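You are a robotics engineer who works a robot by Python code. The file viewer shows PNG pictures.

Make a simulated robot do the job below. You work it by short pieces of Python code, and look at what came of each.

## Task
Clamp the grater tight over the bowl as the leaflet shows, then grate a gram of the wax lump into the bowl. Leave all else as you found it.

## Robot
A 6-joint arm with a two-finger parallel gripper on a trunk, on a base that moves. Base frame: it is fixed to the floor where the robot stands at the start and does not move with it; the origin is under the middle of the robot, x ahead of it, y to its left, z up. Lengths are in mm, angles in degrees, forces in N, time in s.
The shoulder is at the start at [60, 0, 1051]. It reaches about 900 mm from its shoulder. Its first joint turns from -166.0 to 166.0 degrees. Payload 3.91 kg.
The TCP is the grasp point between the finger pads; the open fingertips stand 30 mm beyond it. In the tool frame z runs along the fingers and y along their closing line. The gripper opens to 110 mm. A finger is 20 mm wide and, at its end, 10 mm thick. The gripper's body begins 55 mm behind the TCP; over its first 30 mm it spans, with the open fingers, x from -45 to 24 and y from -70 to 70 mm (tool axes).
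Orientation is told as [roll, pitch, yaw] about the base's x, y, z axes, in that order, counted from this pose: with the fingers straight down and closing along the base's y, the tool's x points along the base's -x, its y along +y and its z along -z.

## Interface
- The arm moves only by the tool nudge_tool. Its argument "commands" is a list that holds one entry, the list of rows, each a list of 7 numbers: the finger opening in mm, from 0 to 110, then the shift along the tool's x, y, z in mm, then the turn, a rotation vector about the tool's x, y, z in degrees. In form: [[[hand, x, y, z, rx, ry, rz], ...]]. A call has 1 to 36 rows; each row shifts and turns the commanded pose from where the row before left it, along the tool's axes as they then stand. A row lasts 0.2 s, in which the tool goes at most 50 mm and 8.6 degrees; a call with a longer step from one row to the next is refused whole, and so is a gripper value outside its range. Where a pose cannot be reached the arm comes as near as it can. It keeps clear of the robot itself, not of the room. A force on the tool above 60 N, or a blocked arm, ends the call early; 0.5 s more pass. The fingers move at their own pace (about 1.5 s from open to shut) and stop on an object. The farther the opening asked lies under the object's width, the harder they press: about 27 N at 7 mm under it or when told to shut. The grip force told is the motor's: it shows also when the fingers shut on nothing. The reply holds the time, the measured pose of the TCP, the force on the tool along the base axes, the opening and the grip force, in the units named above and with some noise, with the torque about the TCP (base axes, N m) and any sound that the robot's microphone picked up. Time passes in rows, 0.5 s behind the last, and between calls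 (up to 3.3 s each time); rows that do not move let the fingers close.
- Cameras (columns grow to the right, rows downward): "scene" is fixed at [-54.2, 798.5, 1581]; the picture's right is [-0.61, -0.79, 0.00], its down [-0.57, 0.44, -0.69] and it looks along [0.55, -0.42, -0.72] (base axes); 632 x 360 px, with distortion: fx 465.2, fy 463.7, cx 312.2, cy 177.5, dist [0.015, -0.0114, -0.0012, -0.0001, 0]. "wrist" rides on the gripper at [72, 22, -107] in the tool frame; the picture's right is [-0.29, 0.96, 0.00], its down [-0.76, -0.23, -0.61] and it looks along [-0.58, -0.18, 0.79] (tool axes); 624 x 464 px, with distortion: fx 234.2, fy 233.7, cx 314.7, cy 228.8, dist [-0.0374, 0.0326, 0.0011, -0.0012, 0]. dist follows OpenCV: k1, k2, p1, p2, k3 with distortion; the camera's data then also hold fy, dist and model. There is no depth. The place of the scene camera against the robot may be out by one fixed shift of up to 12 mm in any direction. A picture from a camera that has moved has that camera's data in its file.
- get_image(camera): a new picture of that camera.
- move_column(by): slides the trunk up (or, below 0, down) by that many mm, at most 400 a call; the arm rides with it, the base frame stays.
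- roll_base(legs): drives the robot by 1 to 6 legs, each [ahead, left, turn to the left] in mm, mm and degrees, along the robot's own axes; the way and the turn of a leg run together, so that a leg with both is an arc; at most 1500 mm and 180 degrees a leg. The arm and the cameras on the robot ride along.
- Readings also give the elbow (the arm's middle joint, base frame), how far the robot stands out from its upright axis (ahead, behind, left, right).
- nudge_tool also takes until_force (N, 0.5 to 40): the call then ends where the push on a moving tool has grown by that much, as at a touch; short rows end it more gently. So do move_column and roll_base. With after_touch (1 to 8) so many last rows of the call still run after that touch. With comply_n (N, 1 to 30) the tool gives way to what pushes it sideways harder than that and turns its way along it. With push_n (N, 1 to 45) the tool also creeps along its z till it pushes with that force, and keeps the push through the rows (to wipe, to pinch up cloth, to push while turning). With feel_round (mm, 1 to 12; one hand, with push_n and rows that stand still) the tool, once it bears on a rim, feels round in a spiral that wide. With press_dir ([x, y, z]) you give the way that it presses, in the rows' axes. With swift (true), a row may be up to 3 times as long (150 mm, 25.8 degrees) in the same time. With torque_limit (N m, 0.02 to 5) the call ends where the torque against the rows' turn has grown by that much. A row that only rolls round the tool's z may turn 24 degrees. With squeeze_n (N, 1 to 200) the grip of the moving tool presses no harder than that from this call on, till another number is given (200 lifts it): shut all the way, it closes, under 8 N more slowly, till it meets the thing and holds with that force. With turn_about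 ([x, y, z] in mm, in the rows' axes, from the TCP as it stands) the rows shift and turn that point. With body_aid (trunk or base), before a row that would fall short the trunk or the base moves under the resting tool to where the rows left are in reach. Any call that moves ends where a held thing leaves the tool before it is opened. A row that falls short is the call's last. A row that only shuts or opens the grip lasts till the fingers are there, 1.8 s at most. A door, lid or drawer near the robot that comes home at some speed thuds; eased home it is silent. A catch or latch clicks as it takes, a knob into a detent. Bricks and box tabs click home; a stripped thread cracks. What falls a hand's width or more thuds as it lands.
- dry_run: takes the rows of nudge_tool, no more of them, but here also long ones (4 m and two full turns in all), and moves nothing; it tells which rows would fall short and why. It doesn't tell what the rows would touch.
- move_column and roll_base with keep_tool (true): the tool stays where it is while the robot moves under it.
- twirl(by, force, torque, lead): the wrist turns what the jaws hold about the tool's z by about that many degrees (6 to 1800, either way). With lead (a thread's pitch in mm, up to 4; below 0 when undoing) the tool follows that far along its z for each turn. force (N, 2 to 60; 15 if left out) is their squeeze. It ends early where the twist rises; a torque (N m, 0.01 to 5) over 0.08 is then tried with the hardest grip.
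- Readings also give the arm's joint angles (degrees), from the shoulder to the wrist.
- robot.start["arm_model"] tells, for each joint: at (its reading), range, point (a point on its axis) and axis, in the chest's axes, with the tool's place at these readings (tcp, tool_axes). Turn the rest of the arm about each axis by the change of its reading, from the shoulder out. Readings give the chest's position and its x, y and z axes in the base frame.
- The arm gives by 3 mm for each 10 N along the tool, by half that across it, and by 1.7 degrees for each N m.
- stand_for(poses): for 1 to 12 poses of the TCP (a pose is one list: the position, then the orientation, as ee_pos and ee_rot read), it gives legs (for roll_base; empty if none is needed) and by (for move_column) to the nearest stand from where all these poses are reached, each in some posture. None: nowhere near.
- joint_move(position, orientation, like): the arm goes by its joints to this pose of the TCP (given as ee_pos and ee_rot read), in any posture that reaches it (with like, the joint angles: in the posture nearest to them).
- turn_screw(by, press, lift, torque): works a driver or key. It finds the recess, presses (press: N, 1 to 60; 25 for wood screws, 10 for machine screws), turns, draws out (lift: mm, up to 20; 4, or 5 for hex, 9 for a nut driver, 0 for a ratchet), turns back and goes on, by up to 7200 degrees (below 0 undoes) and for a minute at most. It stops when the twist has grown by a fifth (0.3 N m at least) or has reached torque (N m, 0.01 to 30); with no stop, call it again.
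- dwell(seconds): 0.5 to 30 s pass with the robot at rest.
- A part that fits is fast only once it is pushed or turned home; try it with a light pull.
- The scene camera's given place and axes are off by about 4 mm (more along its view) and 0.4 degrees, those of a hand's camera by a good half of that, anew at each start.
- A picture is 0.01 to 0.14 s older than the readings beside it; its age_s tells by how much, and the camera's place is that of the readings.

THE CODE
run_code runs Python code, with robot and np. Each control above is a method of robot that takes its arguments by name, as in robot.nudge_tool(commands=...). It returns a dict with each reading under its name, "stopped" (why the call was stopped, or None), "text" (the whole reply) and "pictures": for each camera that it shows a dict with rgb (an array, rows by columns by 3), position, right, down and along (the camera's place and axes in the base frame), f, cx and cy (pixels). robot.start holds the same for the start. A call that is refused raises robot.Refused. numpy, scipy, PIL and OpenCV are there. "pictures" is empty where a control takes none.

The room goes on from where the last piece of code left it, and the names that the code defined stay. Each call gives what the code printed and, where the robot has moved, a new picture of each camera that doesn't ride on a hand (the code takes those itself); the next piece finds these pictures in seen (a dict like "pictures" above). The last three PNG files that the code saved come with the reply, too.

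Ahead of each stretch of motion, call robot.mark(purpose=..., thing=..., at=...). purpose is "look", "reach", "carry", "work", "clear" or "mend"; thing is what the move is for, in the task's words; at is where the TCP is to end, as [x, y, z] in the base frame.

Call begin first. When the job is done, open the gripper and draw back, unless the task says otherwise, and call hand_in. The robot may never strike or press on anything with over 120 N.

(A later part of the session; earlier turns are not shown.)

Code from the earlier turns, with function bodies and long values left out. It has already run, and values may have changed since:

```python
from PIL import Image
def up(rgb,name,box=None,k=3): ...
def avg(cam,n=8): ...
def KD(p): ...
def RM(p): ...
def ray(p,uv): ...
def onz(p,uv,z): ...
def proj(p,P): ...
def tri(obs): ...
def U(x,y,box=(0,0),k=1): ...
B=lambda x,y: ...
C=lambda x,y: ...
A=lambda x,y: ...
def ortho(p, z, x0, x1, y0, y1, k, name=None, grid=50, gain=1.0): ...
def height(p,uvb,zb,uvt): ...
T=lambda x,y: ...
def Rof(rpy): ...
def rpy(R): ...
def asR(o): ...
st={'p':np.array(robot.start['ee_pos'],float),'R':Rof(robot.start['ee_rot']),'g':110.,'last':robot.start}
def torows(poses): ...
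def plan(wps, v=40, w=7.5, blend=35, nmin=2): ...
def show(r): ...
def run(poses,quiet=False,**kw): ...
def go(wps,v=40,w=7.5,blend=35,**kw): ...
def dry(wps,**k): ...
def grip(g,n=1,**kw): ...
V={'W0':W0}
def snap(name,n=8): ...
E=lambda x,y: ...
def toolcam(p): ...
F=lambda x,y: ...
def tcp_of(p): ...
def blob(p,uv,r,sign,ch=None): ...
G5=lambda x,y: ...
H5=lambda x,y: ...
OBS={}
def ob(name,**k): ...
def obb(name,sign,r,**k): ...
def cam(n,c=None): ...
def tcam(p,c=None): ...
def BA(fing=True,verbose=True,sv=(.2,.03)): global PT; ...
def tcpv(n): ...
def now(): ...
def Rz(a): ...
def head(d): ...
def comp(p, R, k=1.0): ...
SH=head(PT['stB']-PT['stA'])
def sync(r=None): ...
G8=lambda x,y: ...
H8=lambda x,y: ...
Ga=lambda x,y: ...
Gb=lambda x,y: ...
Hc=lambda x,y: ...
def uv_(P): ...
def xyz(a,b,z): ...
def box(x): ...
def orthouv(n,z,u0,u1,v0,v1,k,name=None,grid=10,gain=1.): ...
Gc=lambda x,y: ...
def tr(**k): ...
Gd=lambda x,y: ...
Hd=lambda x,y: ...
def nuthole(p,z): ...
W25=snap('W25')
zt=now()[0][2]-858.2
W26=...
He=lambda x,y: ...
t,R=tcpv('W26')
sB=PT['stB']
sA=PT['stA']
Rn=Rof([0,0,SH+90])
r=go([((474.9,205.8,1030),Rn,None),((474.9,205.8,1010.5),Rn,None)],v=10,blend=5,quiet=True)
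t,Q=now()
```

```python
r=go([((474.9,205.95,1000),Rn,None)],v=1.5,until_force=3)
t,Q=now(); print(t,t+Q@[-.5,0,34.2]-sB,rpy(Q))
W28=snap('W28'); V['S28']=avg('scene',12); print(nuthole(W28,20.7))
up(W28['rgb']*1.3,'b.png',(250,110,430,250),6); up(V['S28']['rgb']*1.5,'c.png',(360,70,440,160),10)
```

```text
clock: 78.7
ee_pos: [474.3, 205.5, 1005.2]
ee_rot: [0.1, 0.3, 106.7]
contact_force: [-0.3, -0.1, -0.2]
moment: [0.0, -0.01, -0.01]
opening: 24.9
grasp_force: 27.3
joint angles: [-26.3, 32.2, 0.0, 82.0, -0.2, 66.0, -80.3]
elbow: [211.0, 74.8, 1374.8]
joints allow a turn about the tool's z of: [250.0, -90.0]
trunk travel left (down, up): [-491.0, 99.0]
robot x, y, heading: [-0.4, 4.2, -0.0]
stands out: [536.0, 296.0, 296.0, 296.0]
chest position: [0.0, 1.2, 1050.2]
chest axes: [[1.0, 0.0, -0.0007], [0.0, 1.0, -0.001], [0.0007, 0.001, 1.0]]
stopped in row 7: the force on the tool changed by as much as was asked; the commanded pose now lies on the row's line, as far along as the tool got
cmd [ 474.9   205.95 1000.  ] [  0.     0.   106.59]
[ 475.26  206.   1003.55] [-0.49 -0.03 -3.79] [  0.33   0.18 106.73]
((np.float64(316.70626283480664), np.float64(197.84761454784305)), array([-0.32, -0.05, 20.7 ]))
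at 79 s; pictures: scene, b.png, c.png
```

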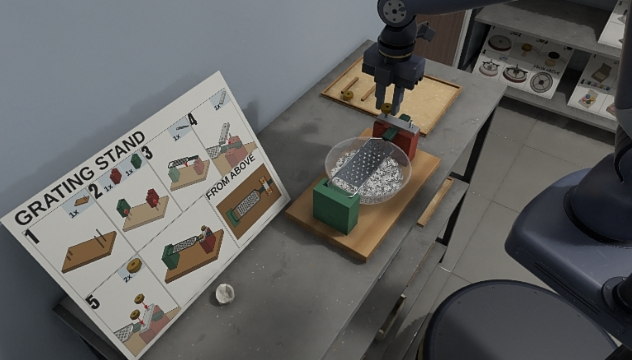

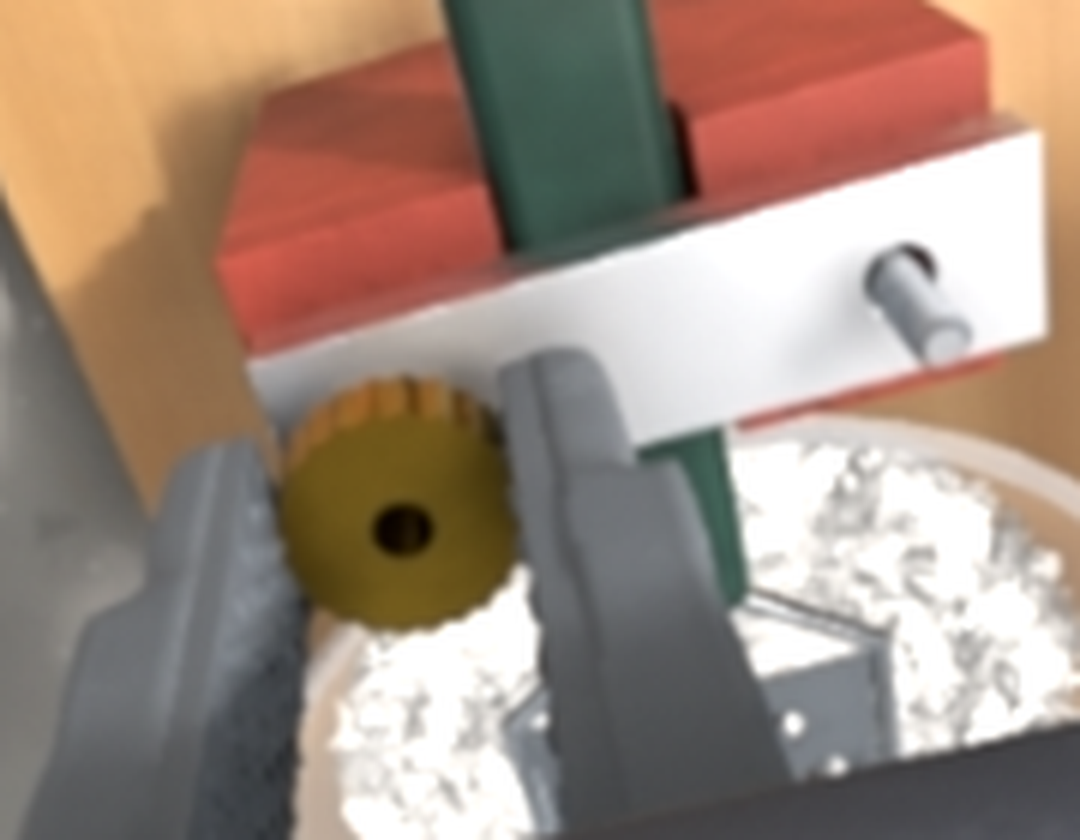

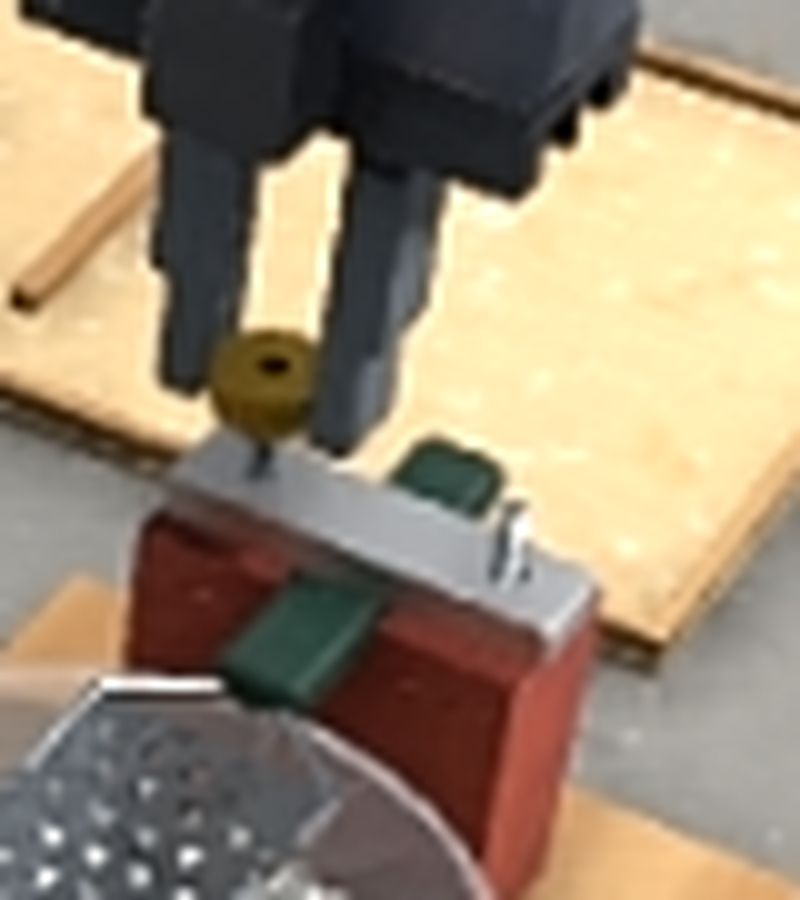

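```python
robot.mark(purpose='work',thing='first nut',at=[sB[0],sB[1],989])
r=robot.nudge_tool(commands=[[[14,0,0,0,0,0,a] for a in [12]+[23.5]*9+[14]]],push_n=4,torque_limit=0.2); st['last']=r; show(r)
t,Q=now(); print(t,t+Q@[-.5,0,34.2]-sB,rpy(Q))
W29=snap('W29'); print(nuthole(W29,20.7)); up(W29['rgb']*1.3,'b.png',(230,100,410,260),6)
```

```text
clock: 81.6
ee_pos: [474.7, 205.7, 995.0]
ee_rot: [-0.1, 0.3, -131.0]
contact_force: [0.3, 4.5, 3.8]
moment: [0.04, -0.03, 0.03]
opening: 24.9
grasp_force: 26.6
joint angles: [-26.2, 32.8, 0.0, 83.0, 0.3, 63.9, 157.1]
joints allow a turn about the tool's z of: [10.0, -330.0]
[475.37 206.37 994.61] [ -0.24  -0.29 -12.73] [   0.13    0.27 -131.05]
((np.float64(316.24545649176997), np.float64(196.06167337385827)), array([ 0.96,  0.03, 20.7 ]))
at 82 s; pictures: scene, b.png
```

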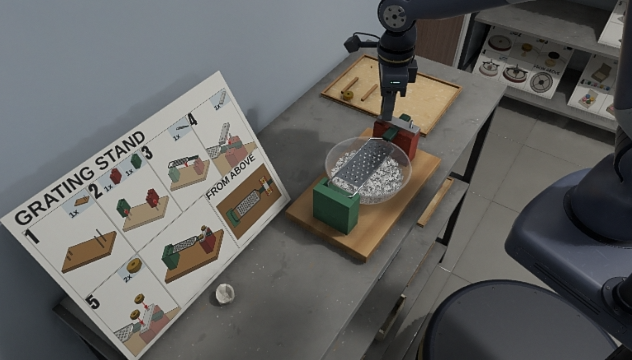

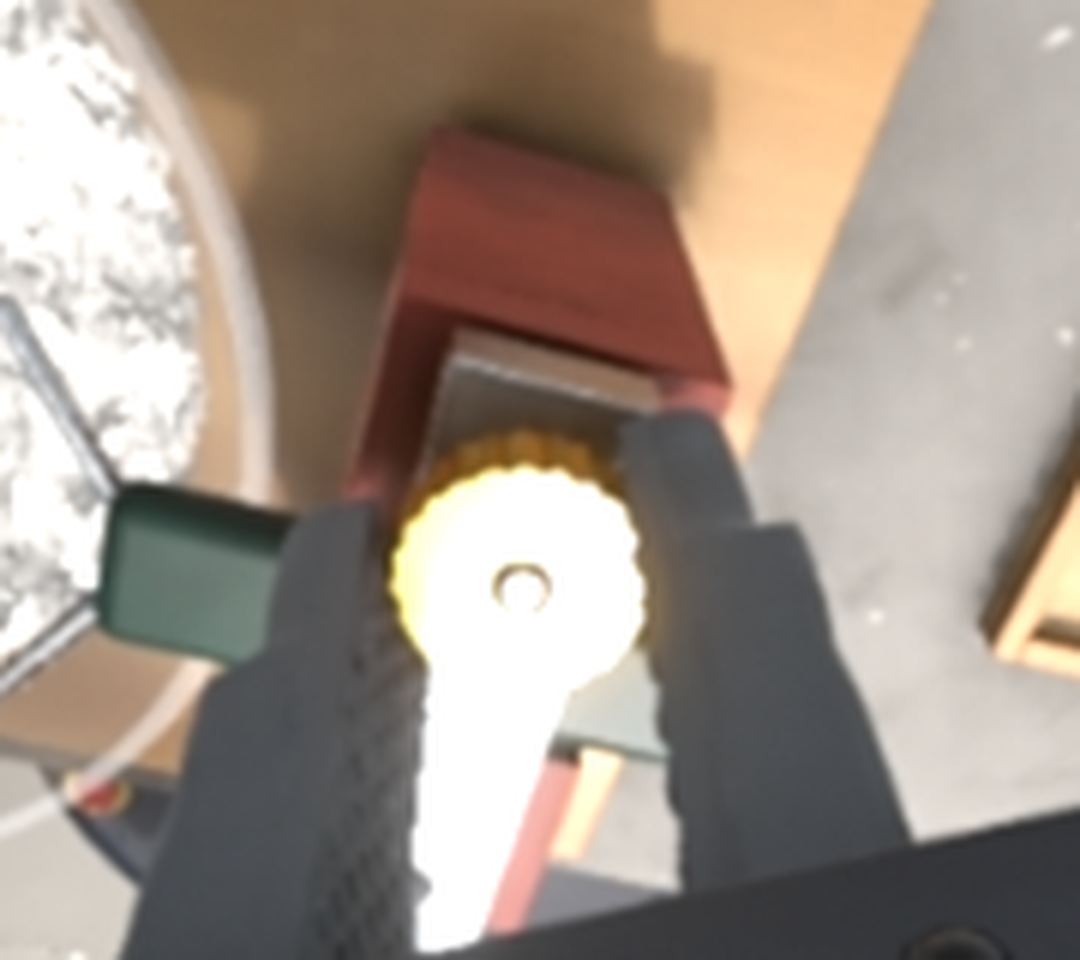

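```python
r=robot.twirl(by=720,force=15,lead=1.0); st['last']=r; print(r['text'])
t,Q=now(); print(t,t-sB,rpy(Q))
W30=snap('W30'); V['S30']=avg('scene',12); up(W30['rgb'],'b.png',(230,100,410,260),6); up(V['S30']['rgb']*1.5,'c.png',(360,70,440,160),10)
```

```text
clock: 115.3
ee_pos: [474.9, 206.3, 993.1]
ee_rot: [-0.9, 0.4, 48.0]
contact_force: [-1.0, -0.2, 0.4]
mean force: [0.32, 0.07, 0.51]
moment: [-0.01, -0.01, -0.01]
opening: 39.0
grasp_force: 0.1
joint angles: [-26.8, 33.0, 0.0, 82.9, -1.1, 64.0, -20.7]
elbow: [213.0, 78.1, 1371.4]
trunk travel left (down, up): [-491.0, 99.0]
robot x, y, heading: [-0.4, 4.2, -0.0]
stands out: [532.0, 296.0, 296.0, 296.0]
chest position: [0.0, 1.2, 1050.1]
chest axes: [[1.0, 0.0, -0.0007], [0.0, 1.0, -0.0009], [0.0007, 0.0009, 1.0]]
fingers rolled: 720.0
strokes: 6
[475.93 207.48 992.11] [ 0.49  1.13 18.96] [-0.81  0.41 47.97]
at 115 s; pictures: scene, b.png, c.png
```

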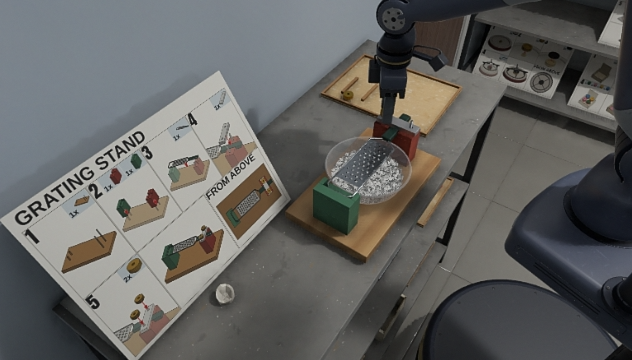

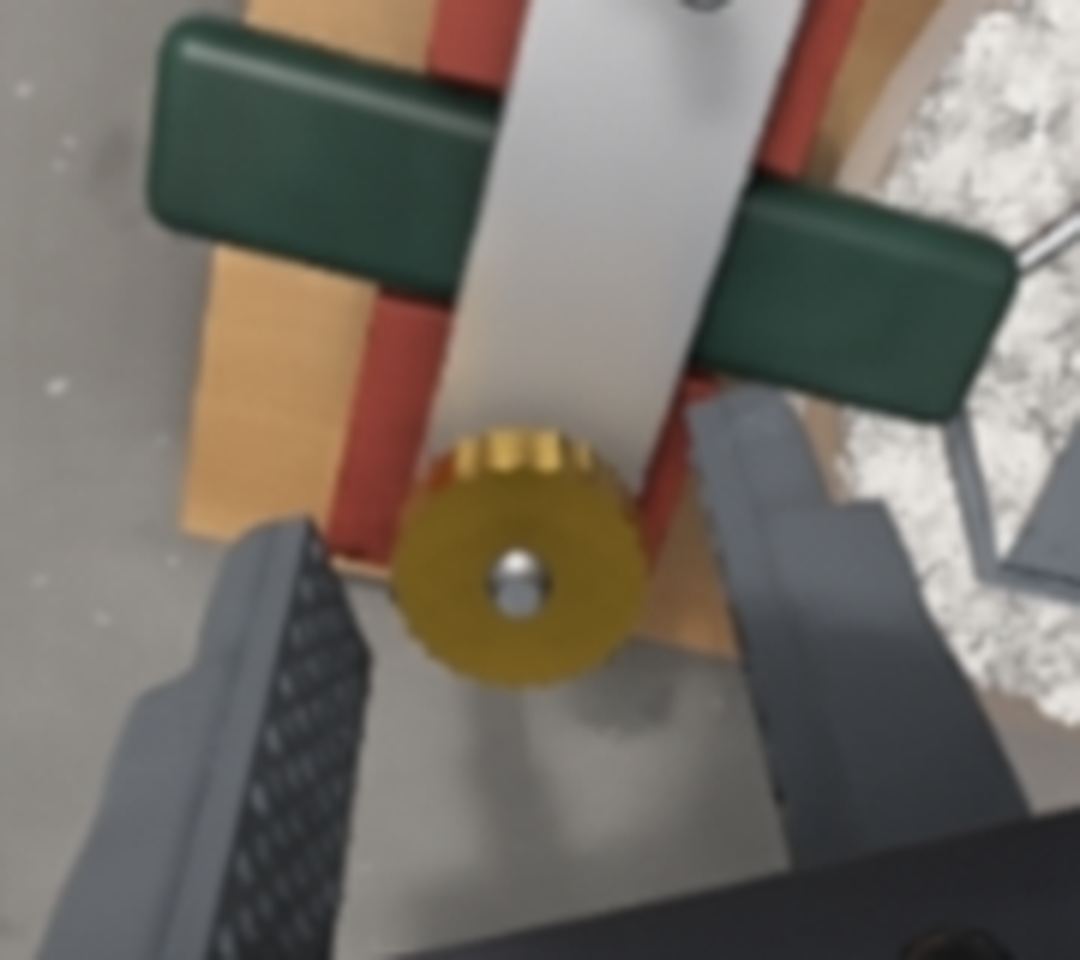

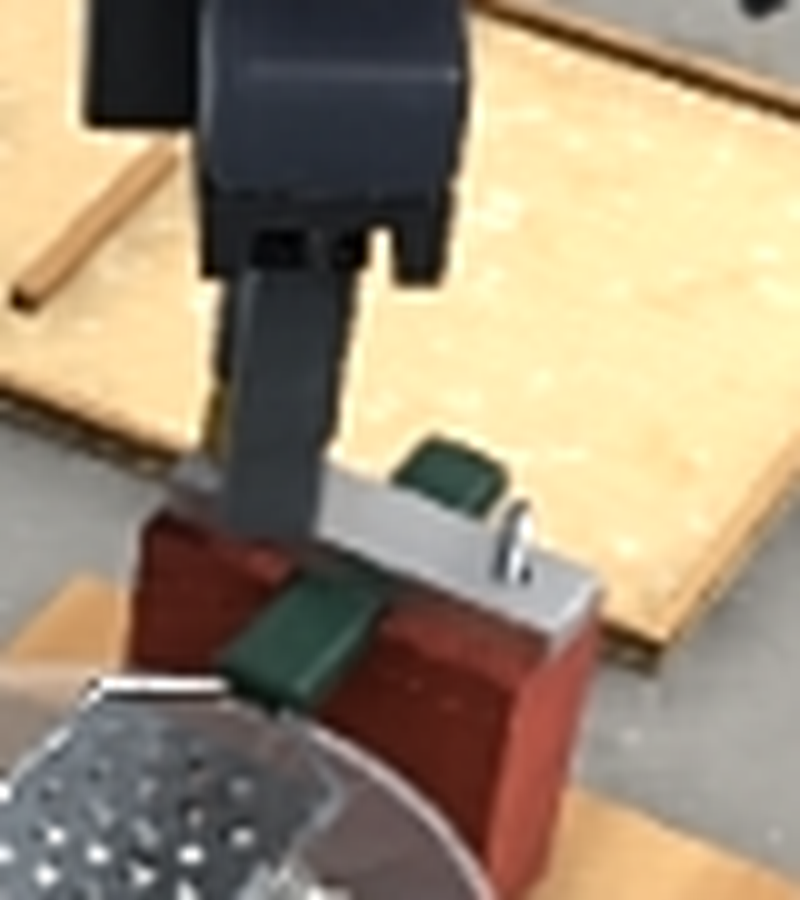

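```python
r=robot.twirl(by=1800,force=15,lead=1.0,torque=0.35); st['last']=r; print(r['text'])
t,Q=now(); print(t,t-sB,rpy(Q))
W31=snap('W31'); V['S31']=avg('scene',12); up(W31['rgb'],'b.png',(230,100,410,260),6); up(V['S31']['rgb']*1.5,'c.png',(360,70,440,160),10)
d=(V['S31']['rgb']-V['S23']['rgb']).mean(2); up(np.dstack([128+d*3]*3),'a.png',(270,100,460,275),6)
```

```text
clock: 154.6
ee_pos: [474.6, 206.1, 994.5]
ee_rot: [-0.9, -0.3, 33.1]
contact_force: [-0.4, 0.8, -0.5]
mean force: [0.06, -0.56, -0.57]
moment: [0.0, -0.01, -0.02]
opening: 39.3
grasp_force: 0.1
joint angles: [-26.7, 32.8, 0.0, 83.2, -0.9, 63.6, -5.9]
elbow: [210.5, 74.8, 1373.7]
trunk travel left (down, up): [-491.0, 99.0]
robot x, y, heading: [-0.4, 4.2, -0.0]
stands out: [526.0, 296.0, 296.0, 296.0]
chest position: [0.0, 1.2, 1050.2]
chest axes: [[1.0, 0.0, -0.0007], [0.0, 1.0, -0.0009], [0.0007, 0.0009, 1.0]]
fingers rolled: 736.0
strokes: 8
stopped: the twist at the wrist rose to the torque asked for
[473.56 207.79 993.5 ] [-1.89  1.44 20.35] [-0.73 -0.33 32.99]
at 155 s; pictures: scene, b.png, c.png, a.png
```

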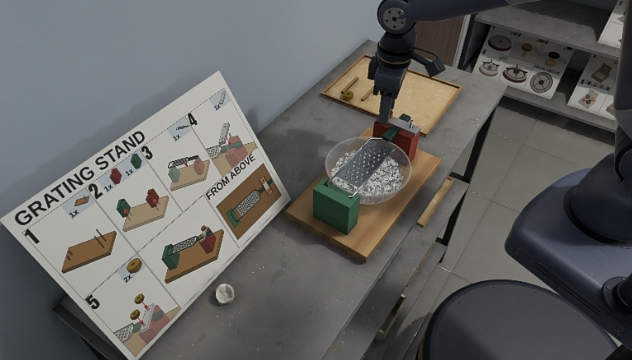

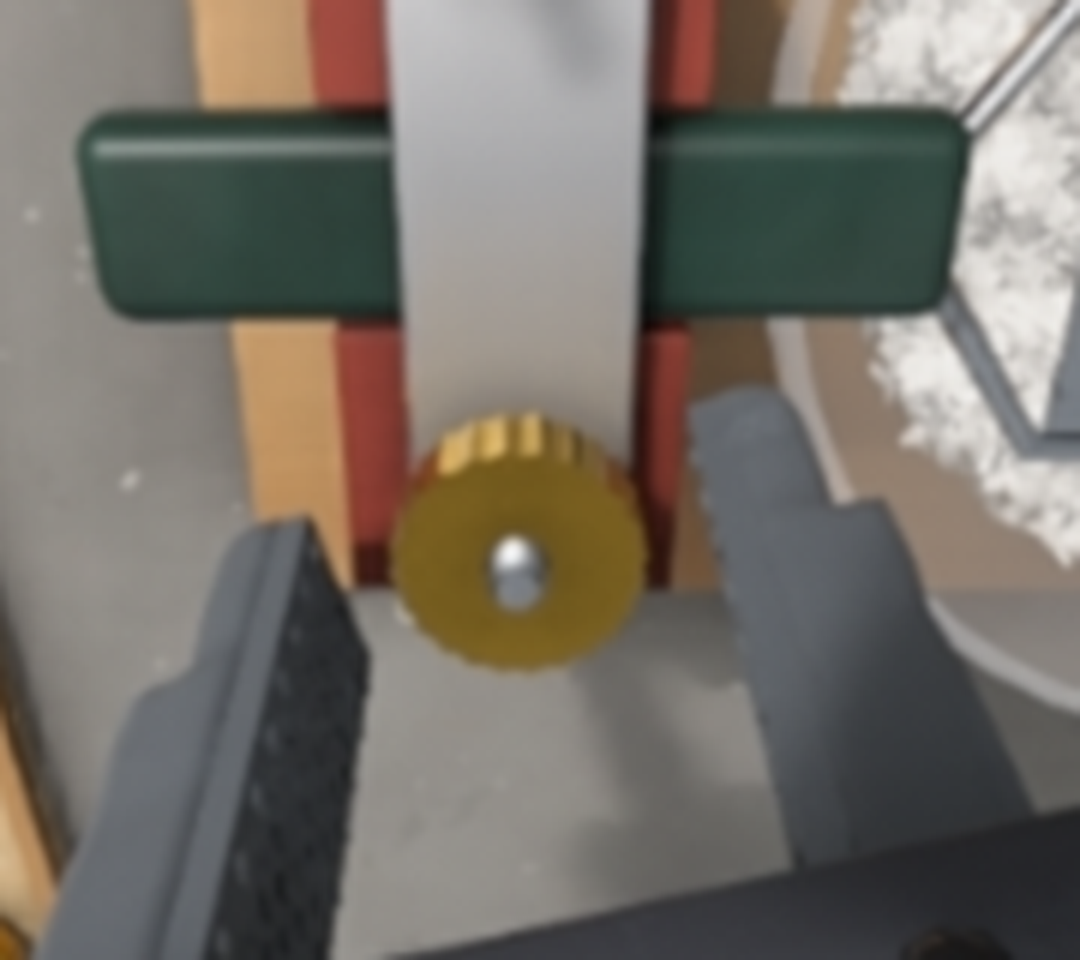

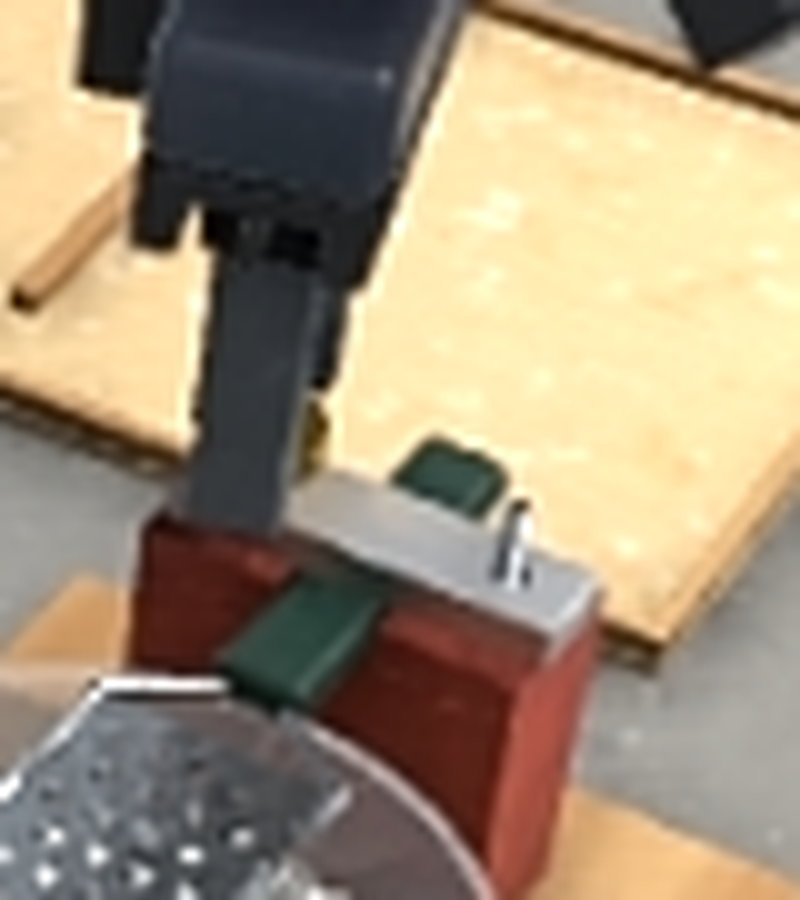

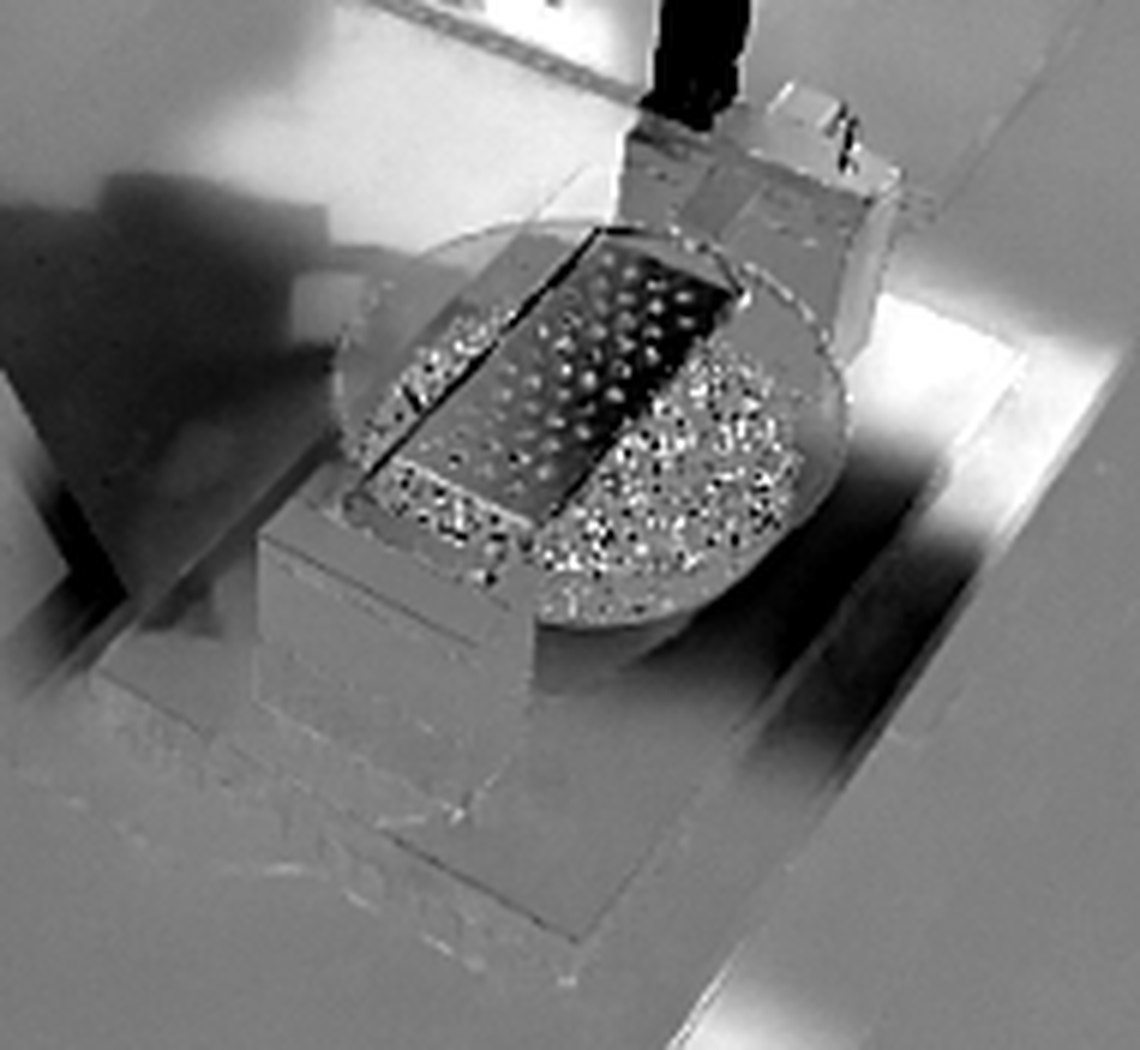

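```python
ims=[orthouv(n,849.5,645,740,-120,-30,5.5,gain=1.2) for n in ('W5','W8','S31')]
Image.fromarray(np.hstack(ims)).save('a.png')
```

```text
at 155 s; pictures: a.png
```

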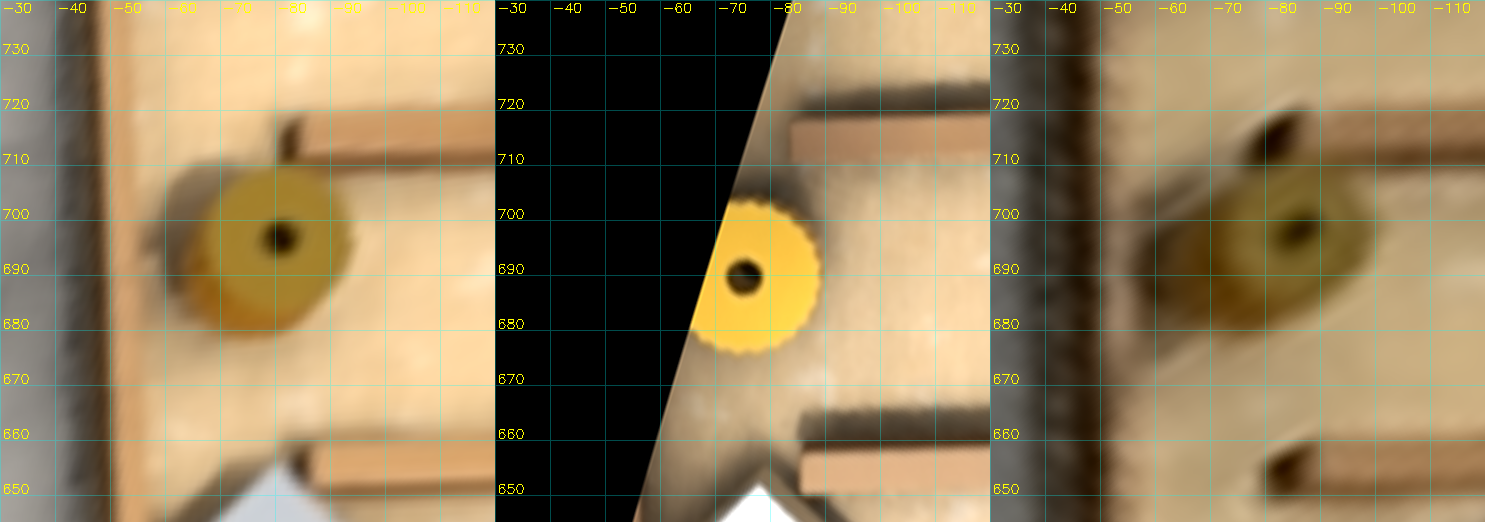

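```python
t,Q=now(); print(t,rpy(Q)); st['p']=(t+np.array(r['ee_pos']))/2; st['R']=Q; st['g']=39.
n1=PT['nut1']; y1=SH+108; p=st['p'].copy()
robot.mark(purpose='reach',thing='second nut',at=[n1[0],n1[1],879.5])
r=go([(p+[0,0,42],45,39),((n1[0]-25,n1[1]+10,995),108,34),((n1[0],n1[1],903),y1,34)],w=8.3,blend=30)
W32=snap('W32'); V['S32']=avg('scene',12); print(now()[0],rpy(now()[1]))
print(nuthole(W32,now()[0][2]-858.1))
up(W32['rgb'],'a.png',None,2.5); up(V['S32']['rgb']*1.5,'c.png',(365,100,425,160),14)
```

```text
[473.56 207.79 993.5 ] [-0.73 -0.33 32.99]
clock: 158.0
ee_pos: [687.1, 124.9, 901.6]
ee_rot: [0.2, 0.0, 125.1]
contact_force: [0.3, -0.7, -0.5]
moment: [-0.04, -0.01, 0.0]
opening: 33.2
grasp_force: 0.1
joint angles: [-11.3, 66.4, 0.0, 38.7, -0.1, 75.0, -113.8]
joints allow a turn about the tool's z of: [280.0, -50.0]
cmd [684.57 124.05 903.  ] [  0.     0.   124.59]
[686.76 125.   900.04] [  0.39  -0.07 125.04]
((np.float64(319.0537605348323), np.float64(180.7662922879581)), array([ 0.36,  1.97, 41.94]))
at 158 s; pictures: scene, a.png, c.png
```

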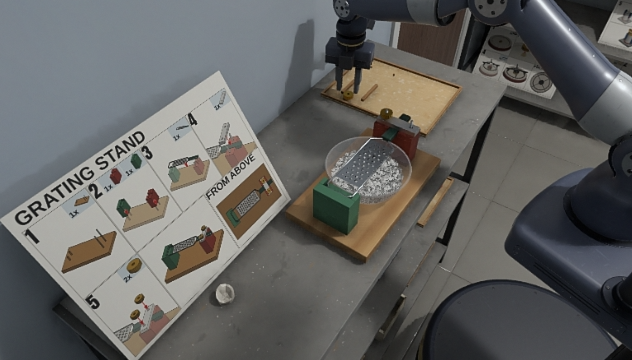

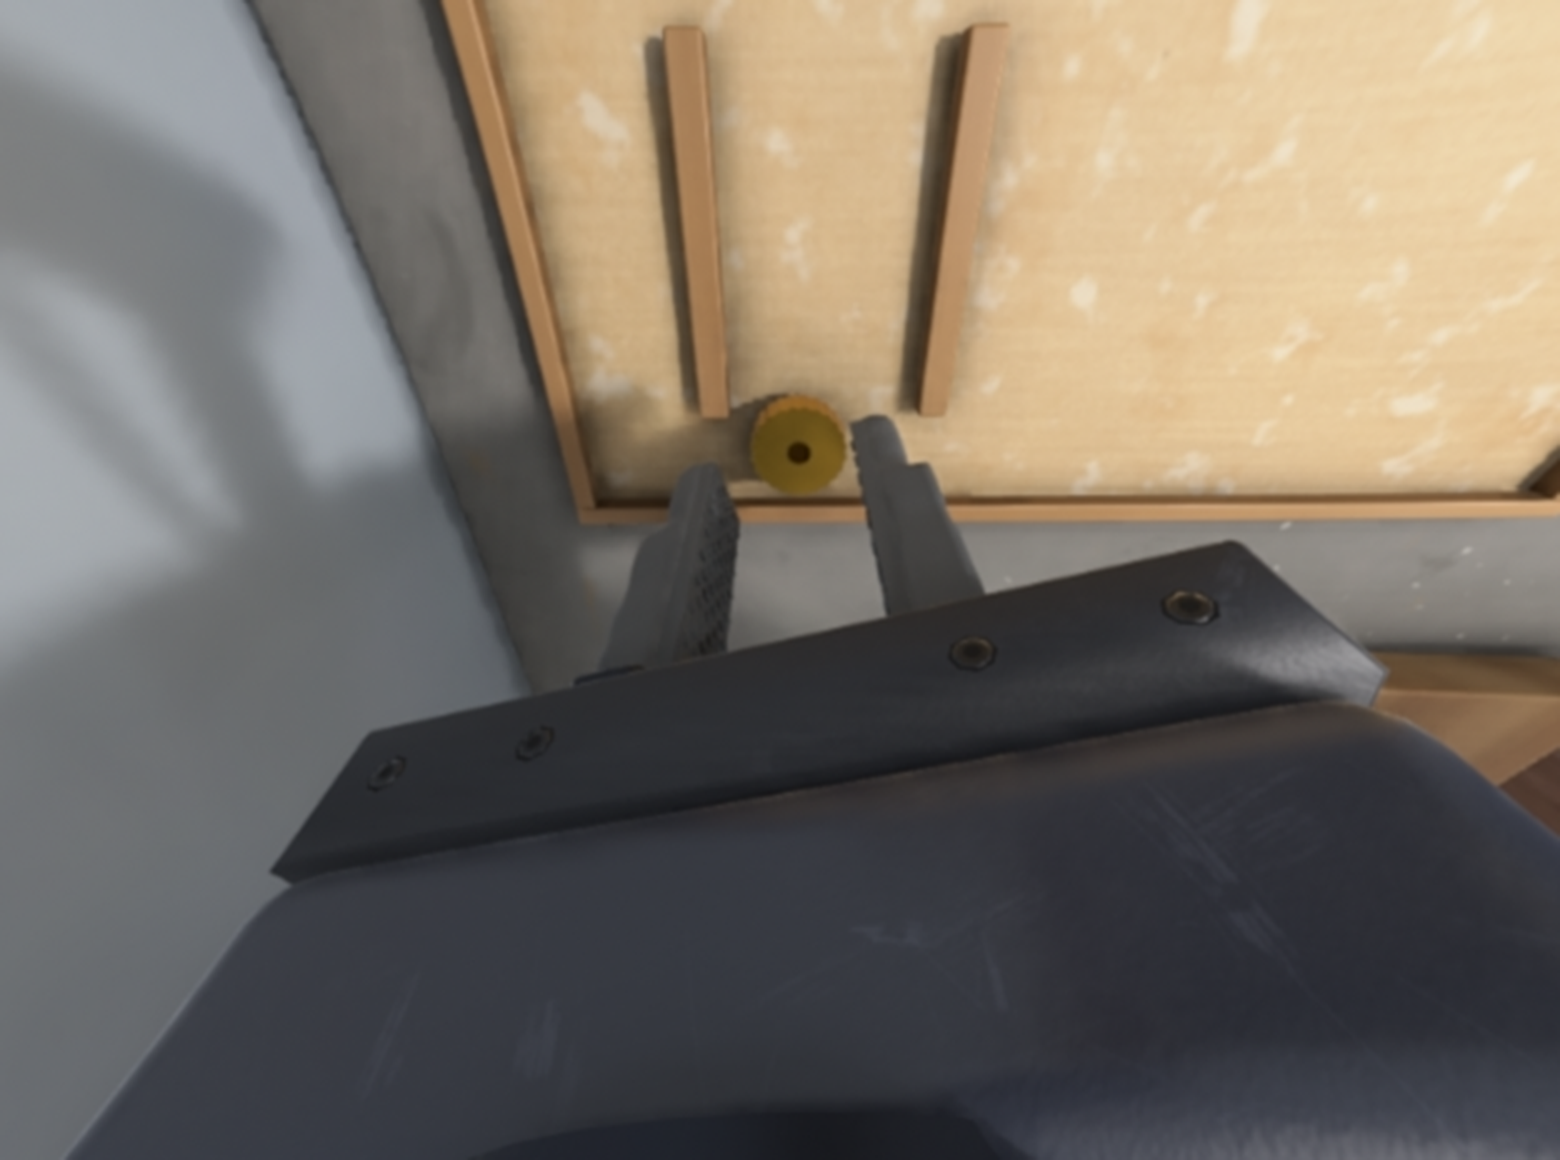

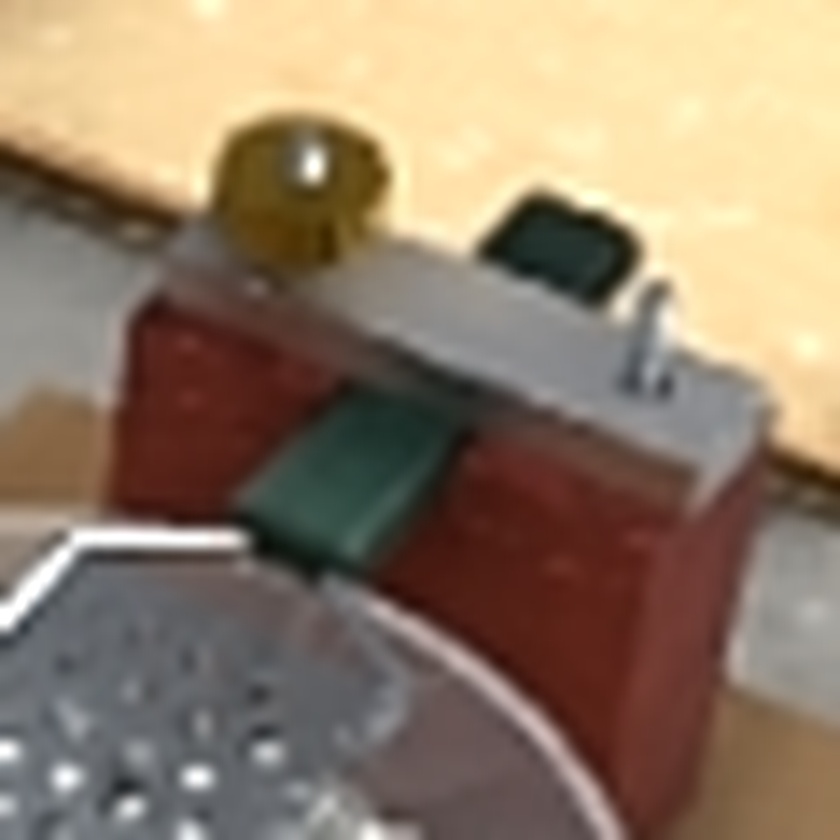

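```python
t,Q=now(); nw=t+Q@nuthole(W32,41.9)[1]; print(nw)
st['p']=t+[0,0,.5]; st['R']=Rof([0.25,-0.03,125.04]); R1=Rof([0,0,y1])
r=go([(nw+[0,0,34],R1,34),(nw+[0,0,21],R1,34)],v=8,blend=6,quiet=True); print(now()[0],rpy(now()[1]),r['contact_force'])
W33=snap('W33'); hh=nuthole(W33,now()[0][2]-858.1)[1]; print(hh)
if abs(hh[0])<1.2 and abs(hh[1])<2.5:
    r=grip(14,quiet=True,squeeze_n=200); print(r['opening'],r['grasp_force'],r['contact_force'])
    W34=snap('W34'); zt=now()[0][2]-858.1; print(nuthole(W34,zt),rpy(now()[1]))
    ortho(tcam(W34),zt,-30,30,-35,35,12,'a.png',5)
```

```text
[685.09 123.43 858.15]
[683.41 122.33 881.12] [ -0.03  -0.17 124.47] [0.5, -0.2, 0.1]
[-0.5  -0.43 23.02]
24.8 26.9 [0.3, -0.8, -0.1]
((np.float64(316.15575769823454), np.float64(196.31003619558848)), array([ 0.76, -0.08, 20.8 ])) [  0.12  -0.11 124.5 ]
at 160 s; pictures: scene, a.png
```

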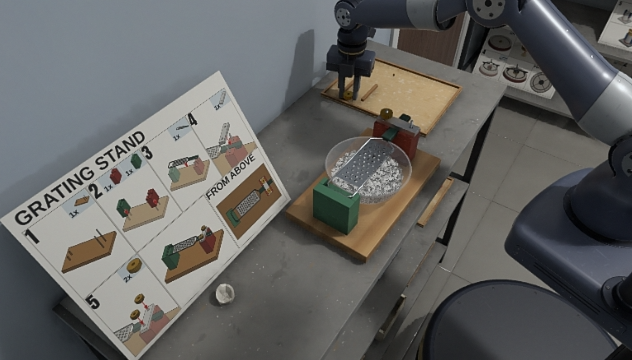

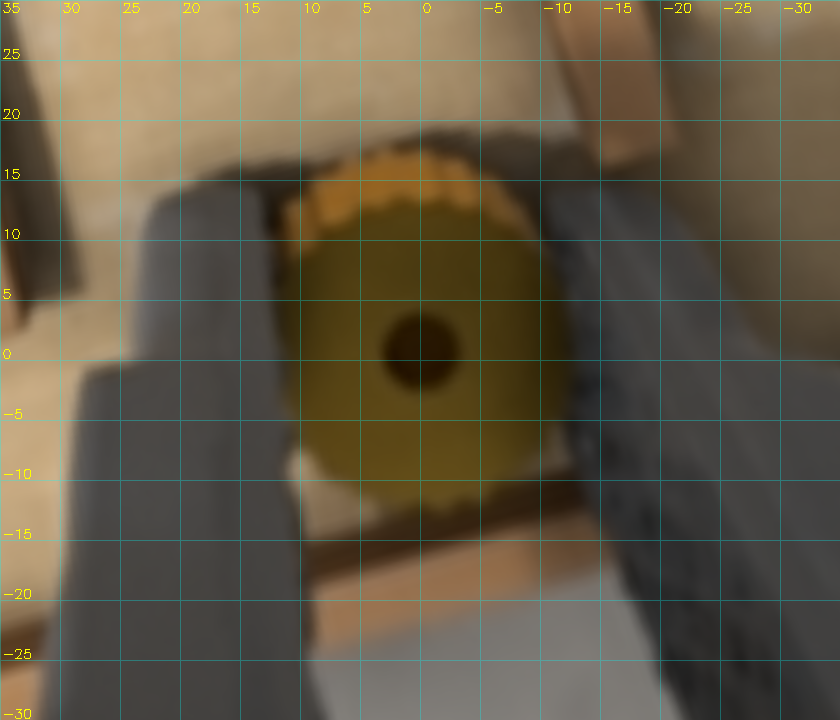

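```python
robot.mark(purpose='carry',thing='second nut',at=[sA[0],sA[1],996])
r=go([(st['p']+[-3,0,85],None,None),((520,160,1048),None,None),(sA+[0,0,70],None,None)],blend=35,quiet=True)
W35=snap('W35'); V['S35']=avg('scene',12); print(now()[0]-sA,rpy(now()[1]),nuthole(W35,zt))
up(W35['rgb']*1.2,'b.png',(210,100,390,280),6); up(V['S35']['rgb']*1.5,'c.png',(370,60,450,150),10)
```

```text
[-1.94  0.46 70.37] [  0.04  -0.02 124.43] ((np.float64(316.6076439574932), np.float64(196.56452688246435)), array([ 0.5 ,  0.13, 20.8 ]))
at 163 s; pictures: scene, b.png, c.png
```

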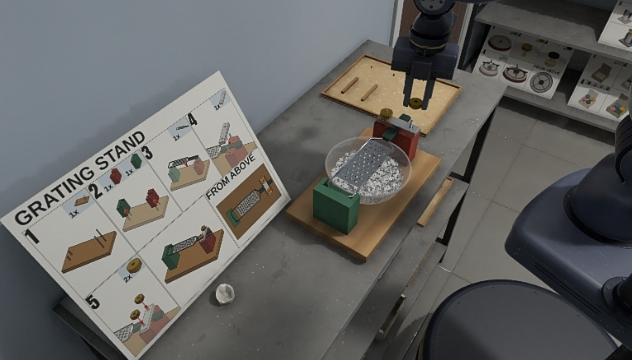

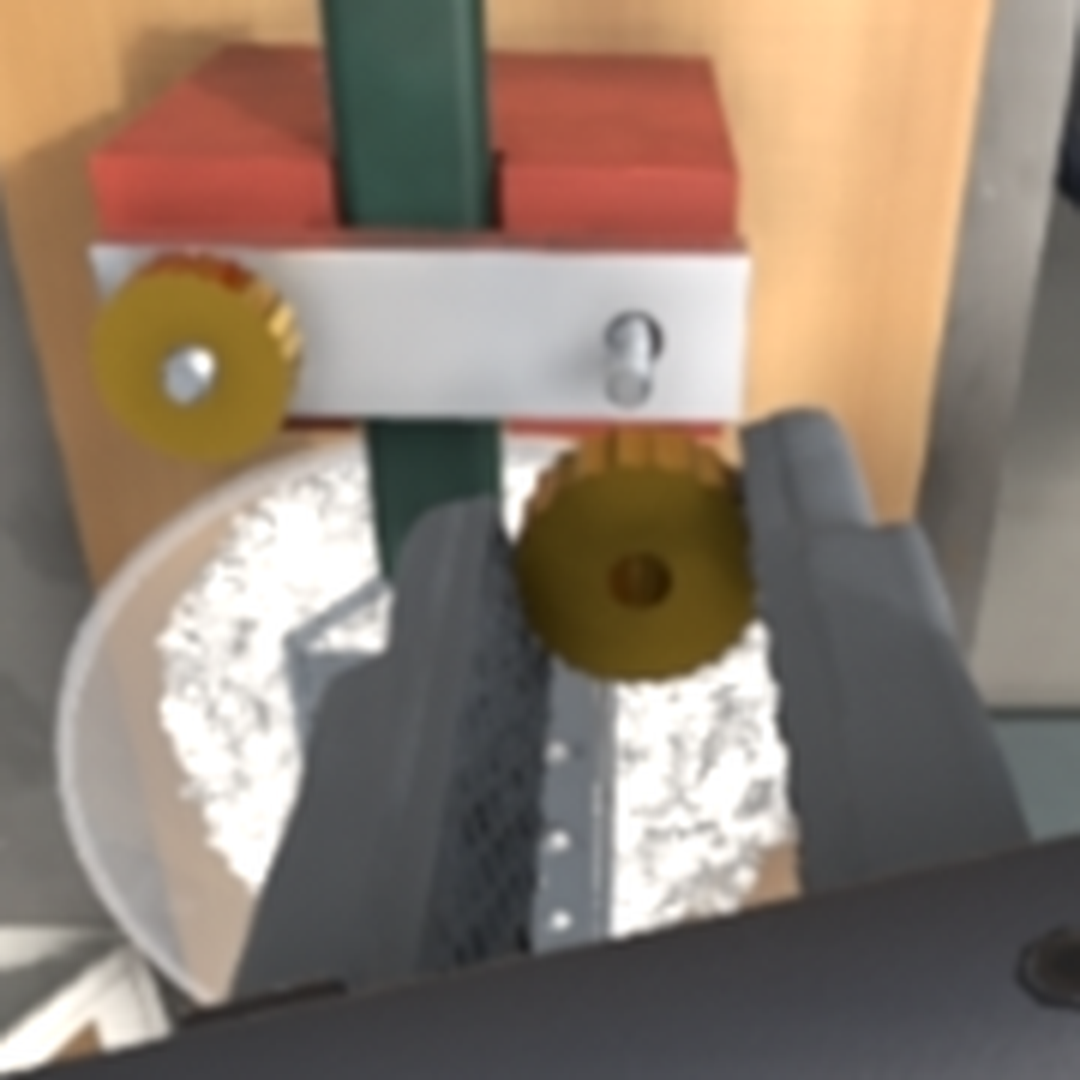

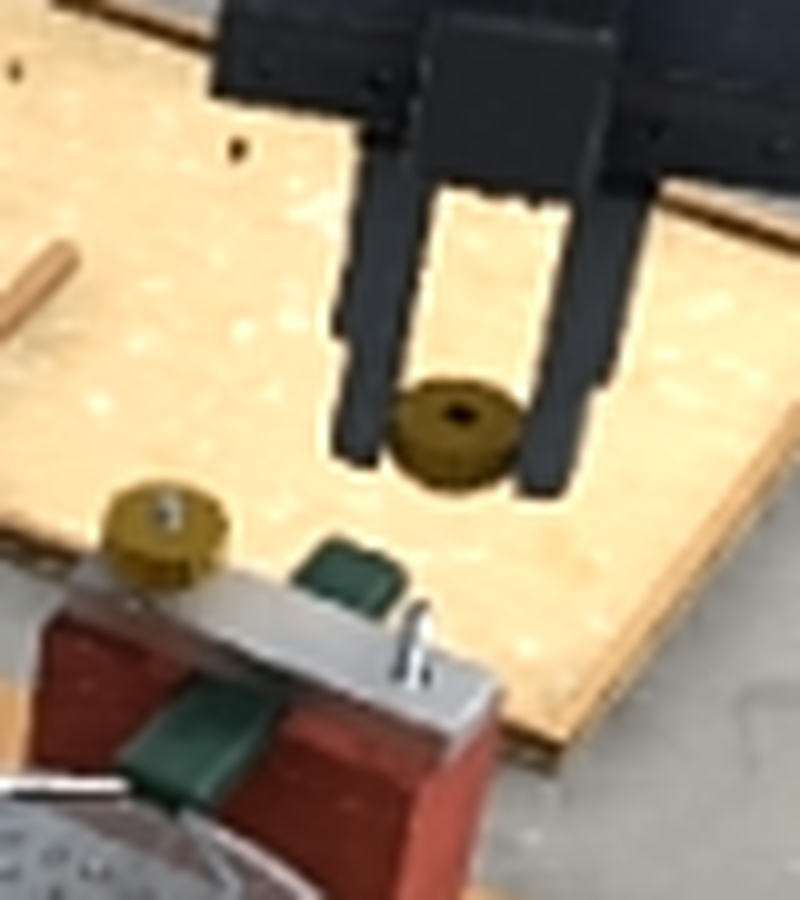

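```python
Gf=lambda x,y:U(x,y,(210,100),6); Hf=lambda x,y:U(x,y,(370,60),10)
a=onz(cam('W35'),Gf(628,386),973.14); b=onz(cam('W35'),Gf(184,386),973.14); print(uv_(a),uv_(b))
hn=tri([(cam('W35'),Gf(640,579)),(cam('S35'),blob(V['S35'],Hf(461,413),2.4,-1))]); t,Q=now(); nt=Q.T@(hn[0]-t); print(nt,hn[1])
print(tr(W35=Gf(628,386),S35=Hf(419,607)))
nb=nt+[0,0,13.5]; e=t+Q@nb-a; print('err',e)
p0=st['p']-[e[0]*.6,e[1]*.6,0]
r=go([(p0-[0,0,14],None,None),(p0-[0,0,e[2]-3],None,None)],v=10,blend=5,quiet=True); print(r['contact_force'])
W36=snap('W36'); t,Q=now(); print(uv_(t+Q@nb-a),rpy(Q))
orthouv('W36',973.14,430,535,40,85,12,'a.png',5)
```

```text
[456.37  61.55 973.14] [514.18  62.37 973.14]
[ 0.65  0.04 21.24] [0.09, 0.09]
(array([456.24,  61.69, 972.68]), [0.14, 0.14])
err [-1.6   0.5  35.63]
[-0.1, 0.1, -1.0]
[0.58 1.33 1.84] [  0.08  -0.12 124.44]
at 165 s; pictures: scene, a.png
```

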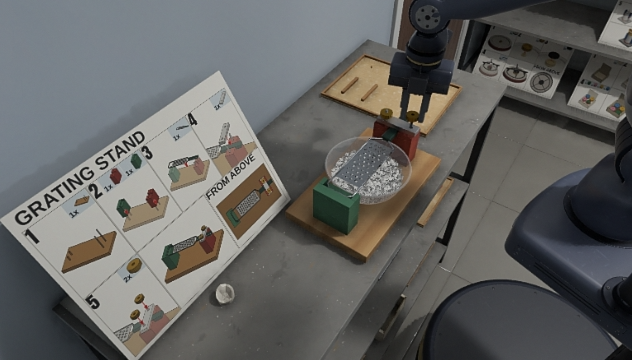

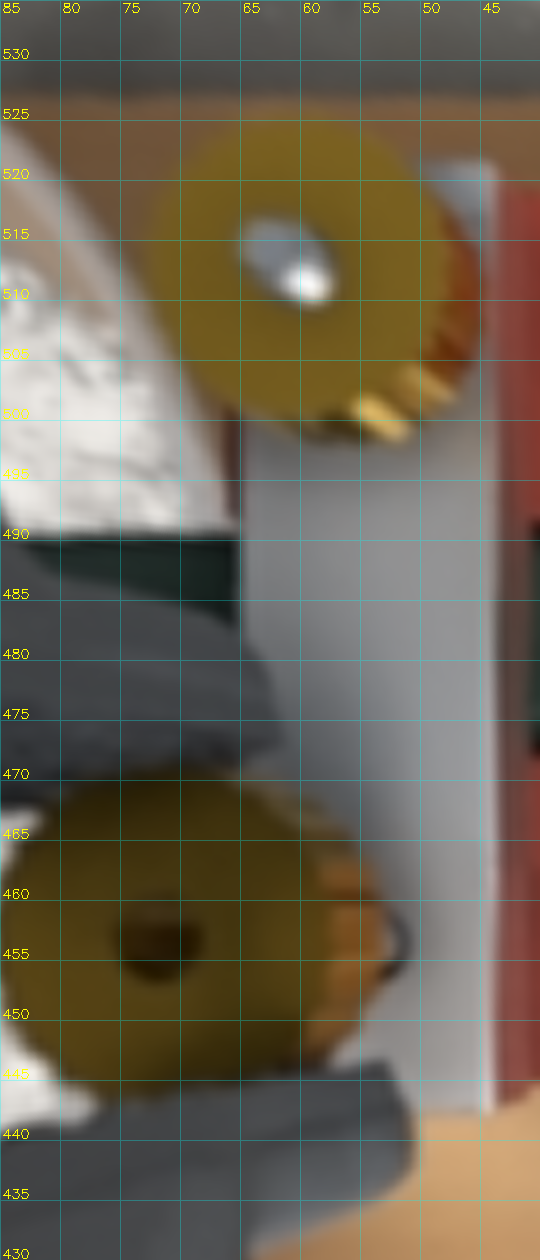

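```python
p0=st['p']+xyz(-.3,-.9,-.5)
r=go([(p0,None,None),(p0-[0,0,16],None,None)],v=1.6,blend=.5,until_force=4,quiet=True); print(r['stopped'],r['contact_force'],r['moment'])
t,Q=now(); print(uv_(t+Q@nb-a),rpy(Q),t)
W37=snap('W37'); print(nuthole(W37,21.2)); up(W37['rgb']*1.3,'b.png',(210,110,390,260),6)
```

```text
stopped in row 6: the force on the tool changed by as much as was asked; the commanded pose now lies on the row's line, as far along as the tool got [-0.3, -0.1, -0.9] [-0.04, -0.02, 0.03]
[ 0.44 -0.13  0.  ] [  0.08  -0.09 124.4 ] [ 420.01  189.82 1007.88]
((np.float64(316.08993704507856), np.float64(196.23736123531265)), array([ 0.6 , -0.17, 21.2 ]))
at 166 s; pictures: scene, b.png
```

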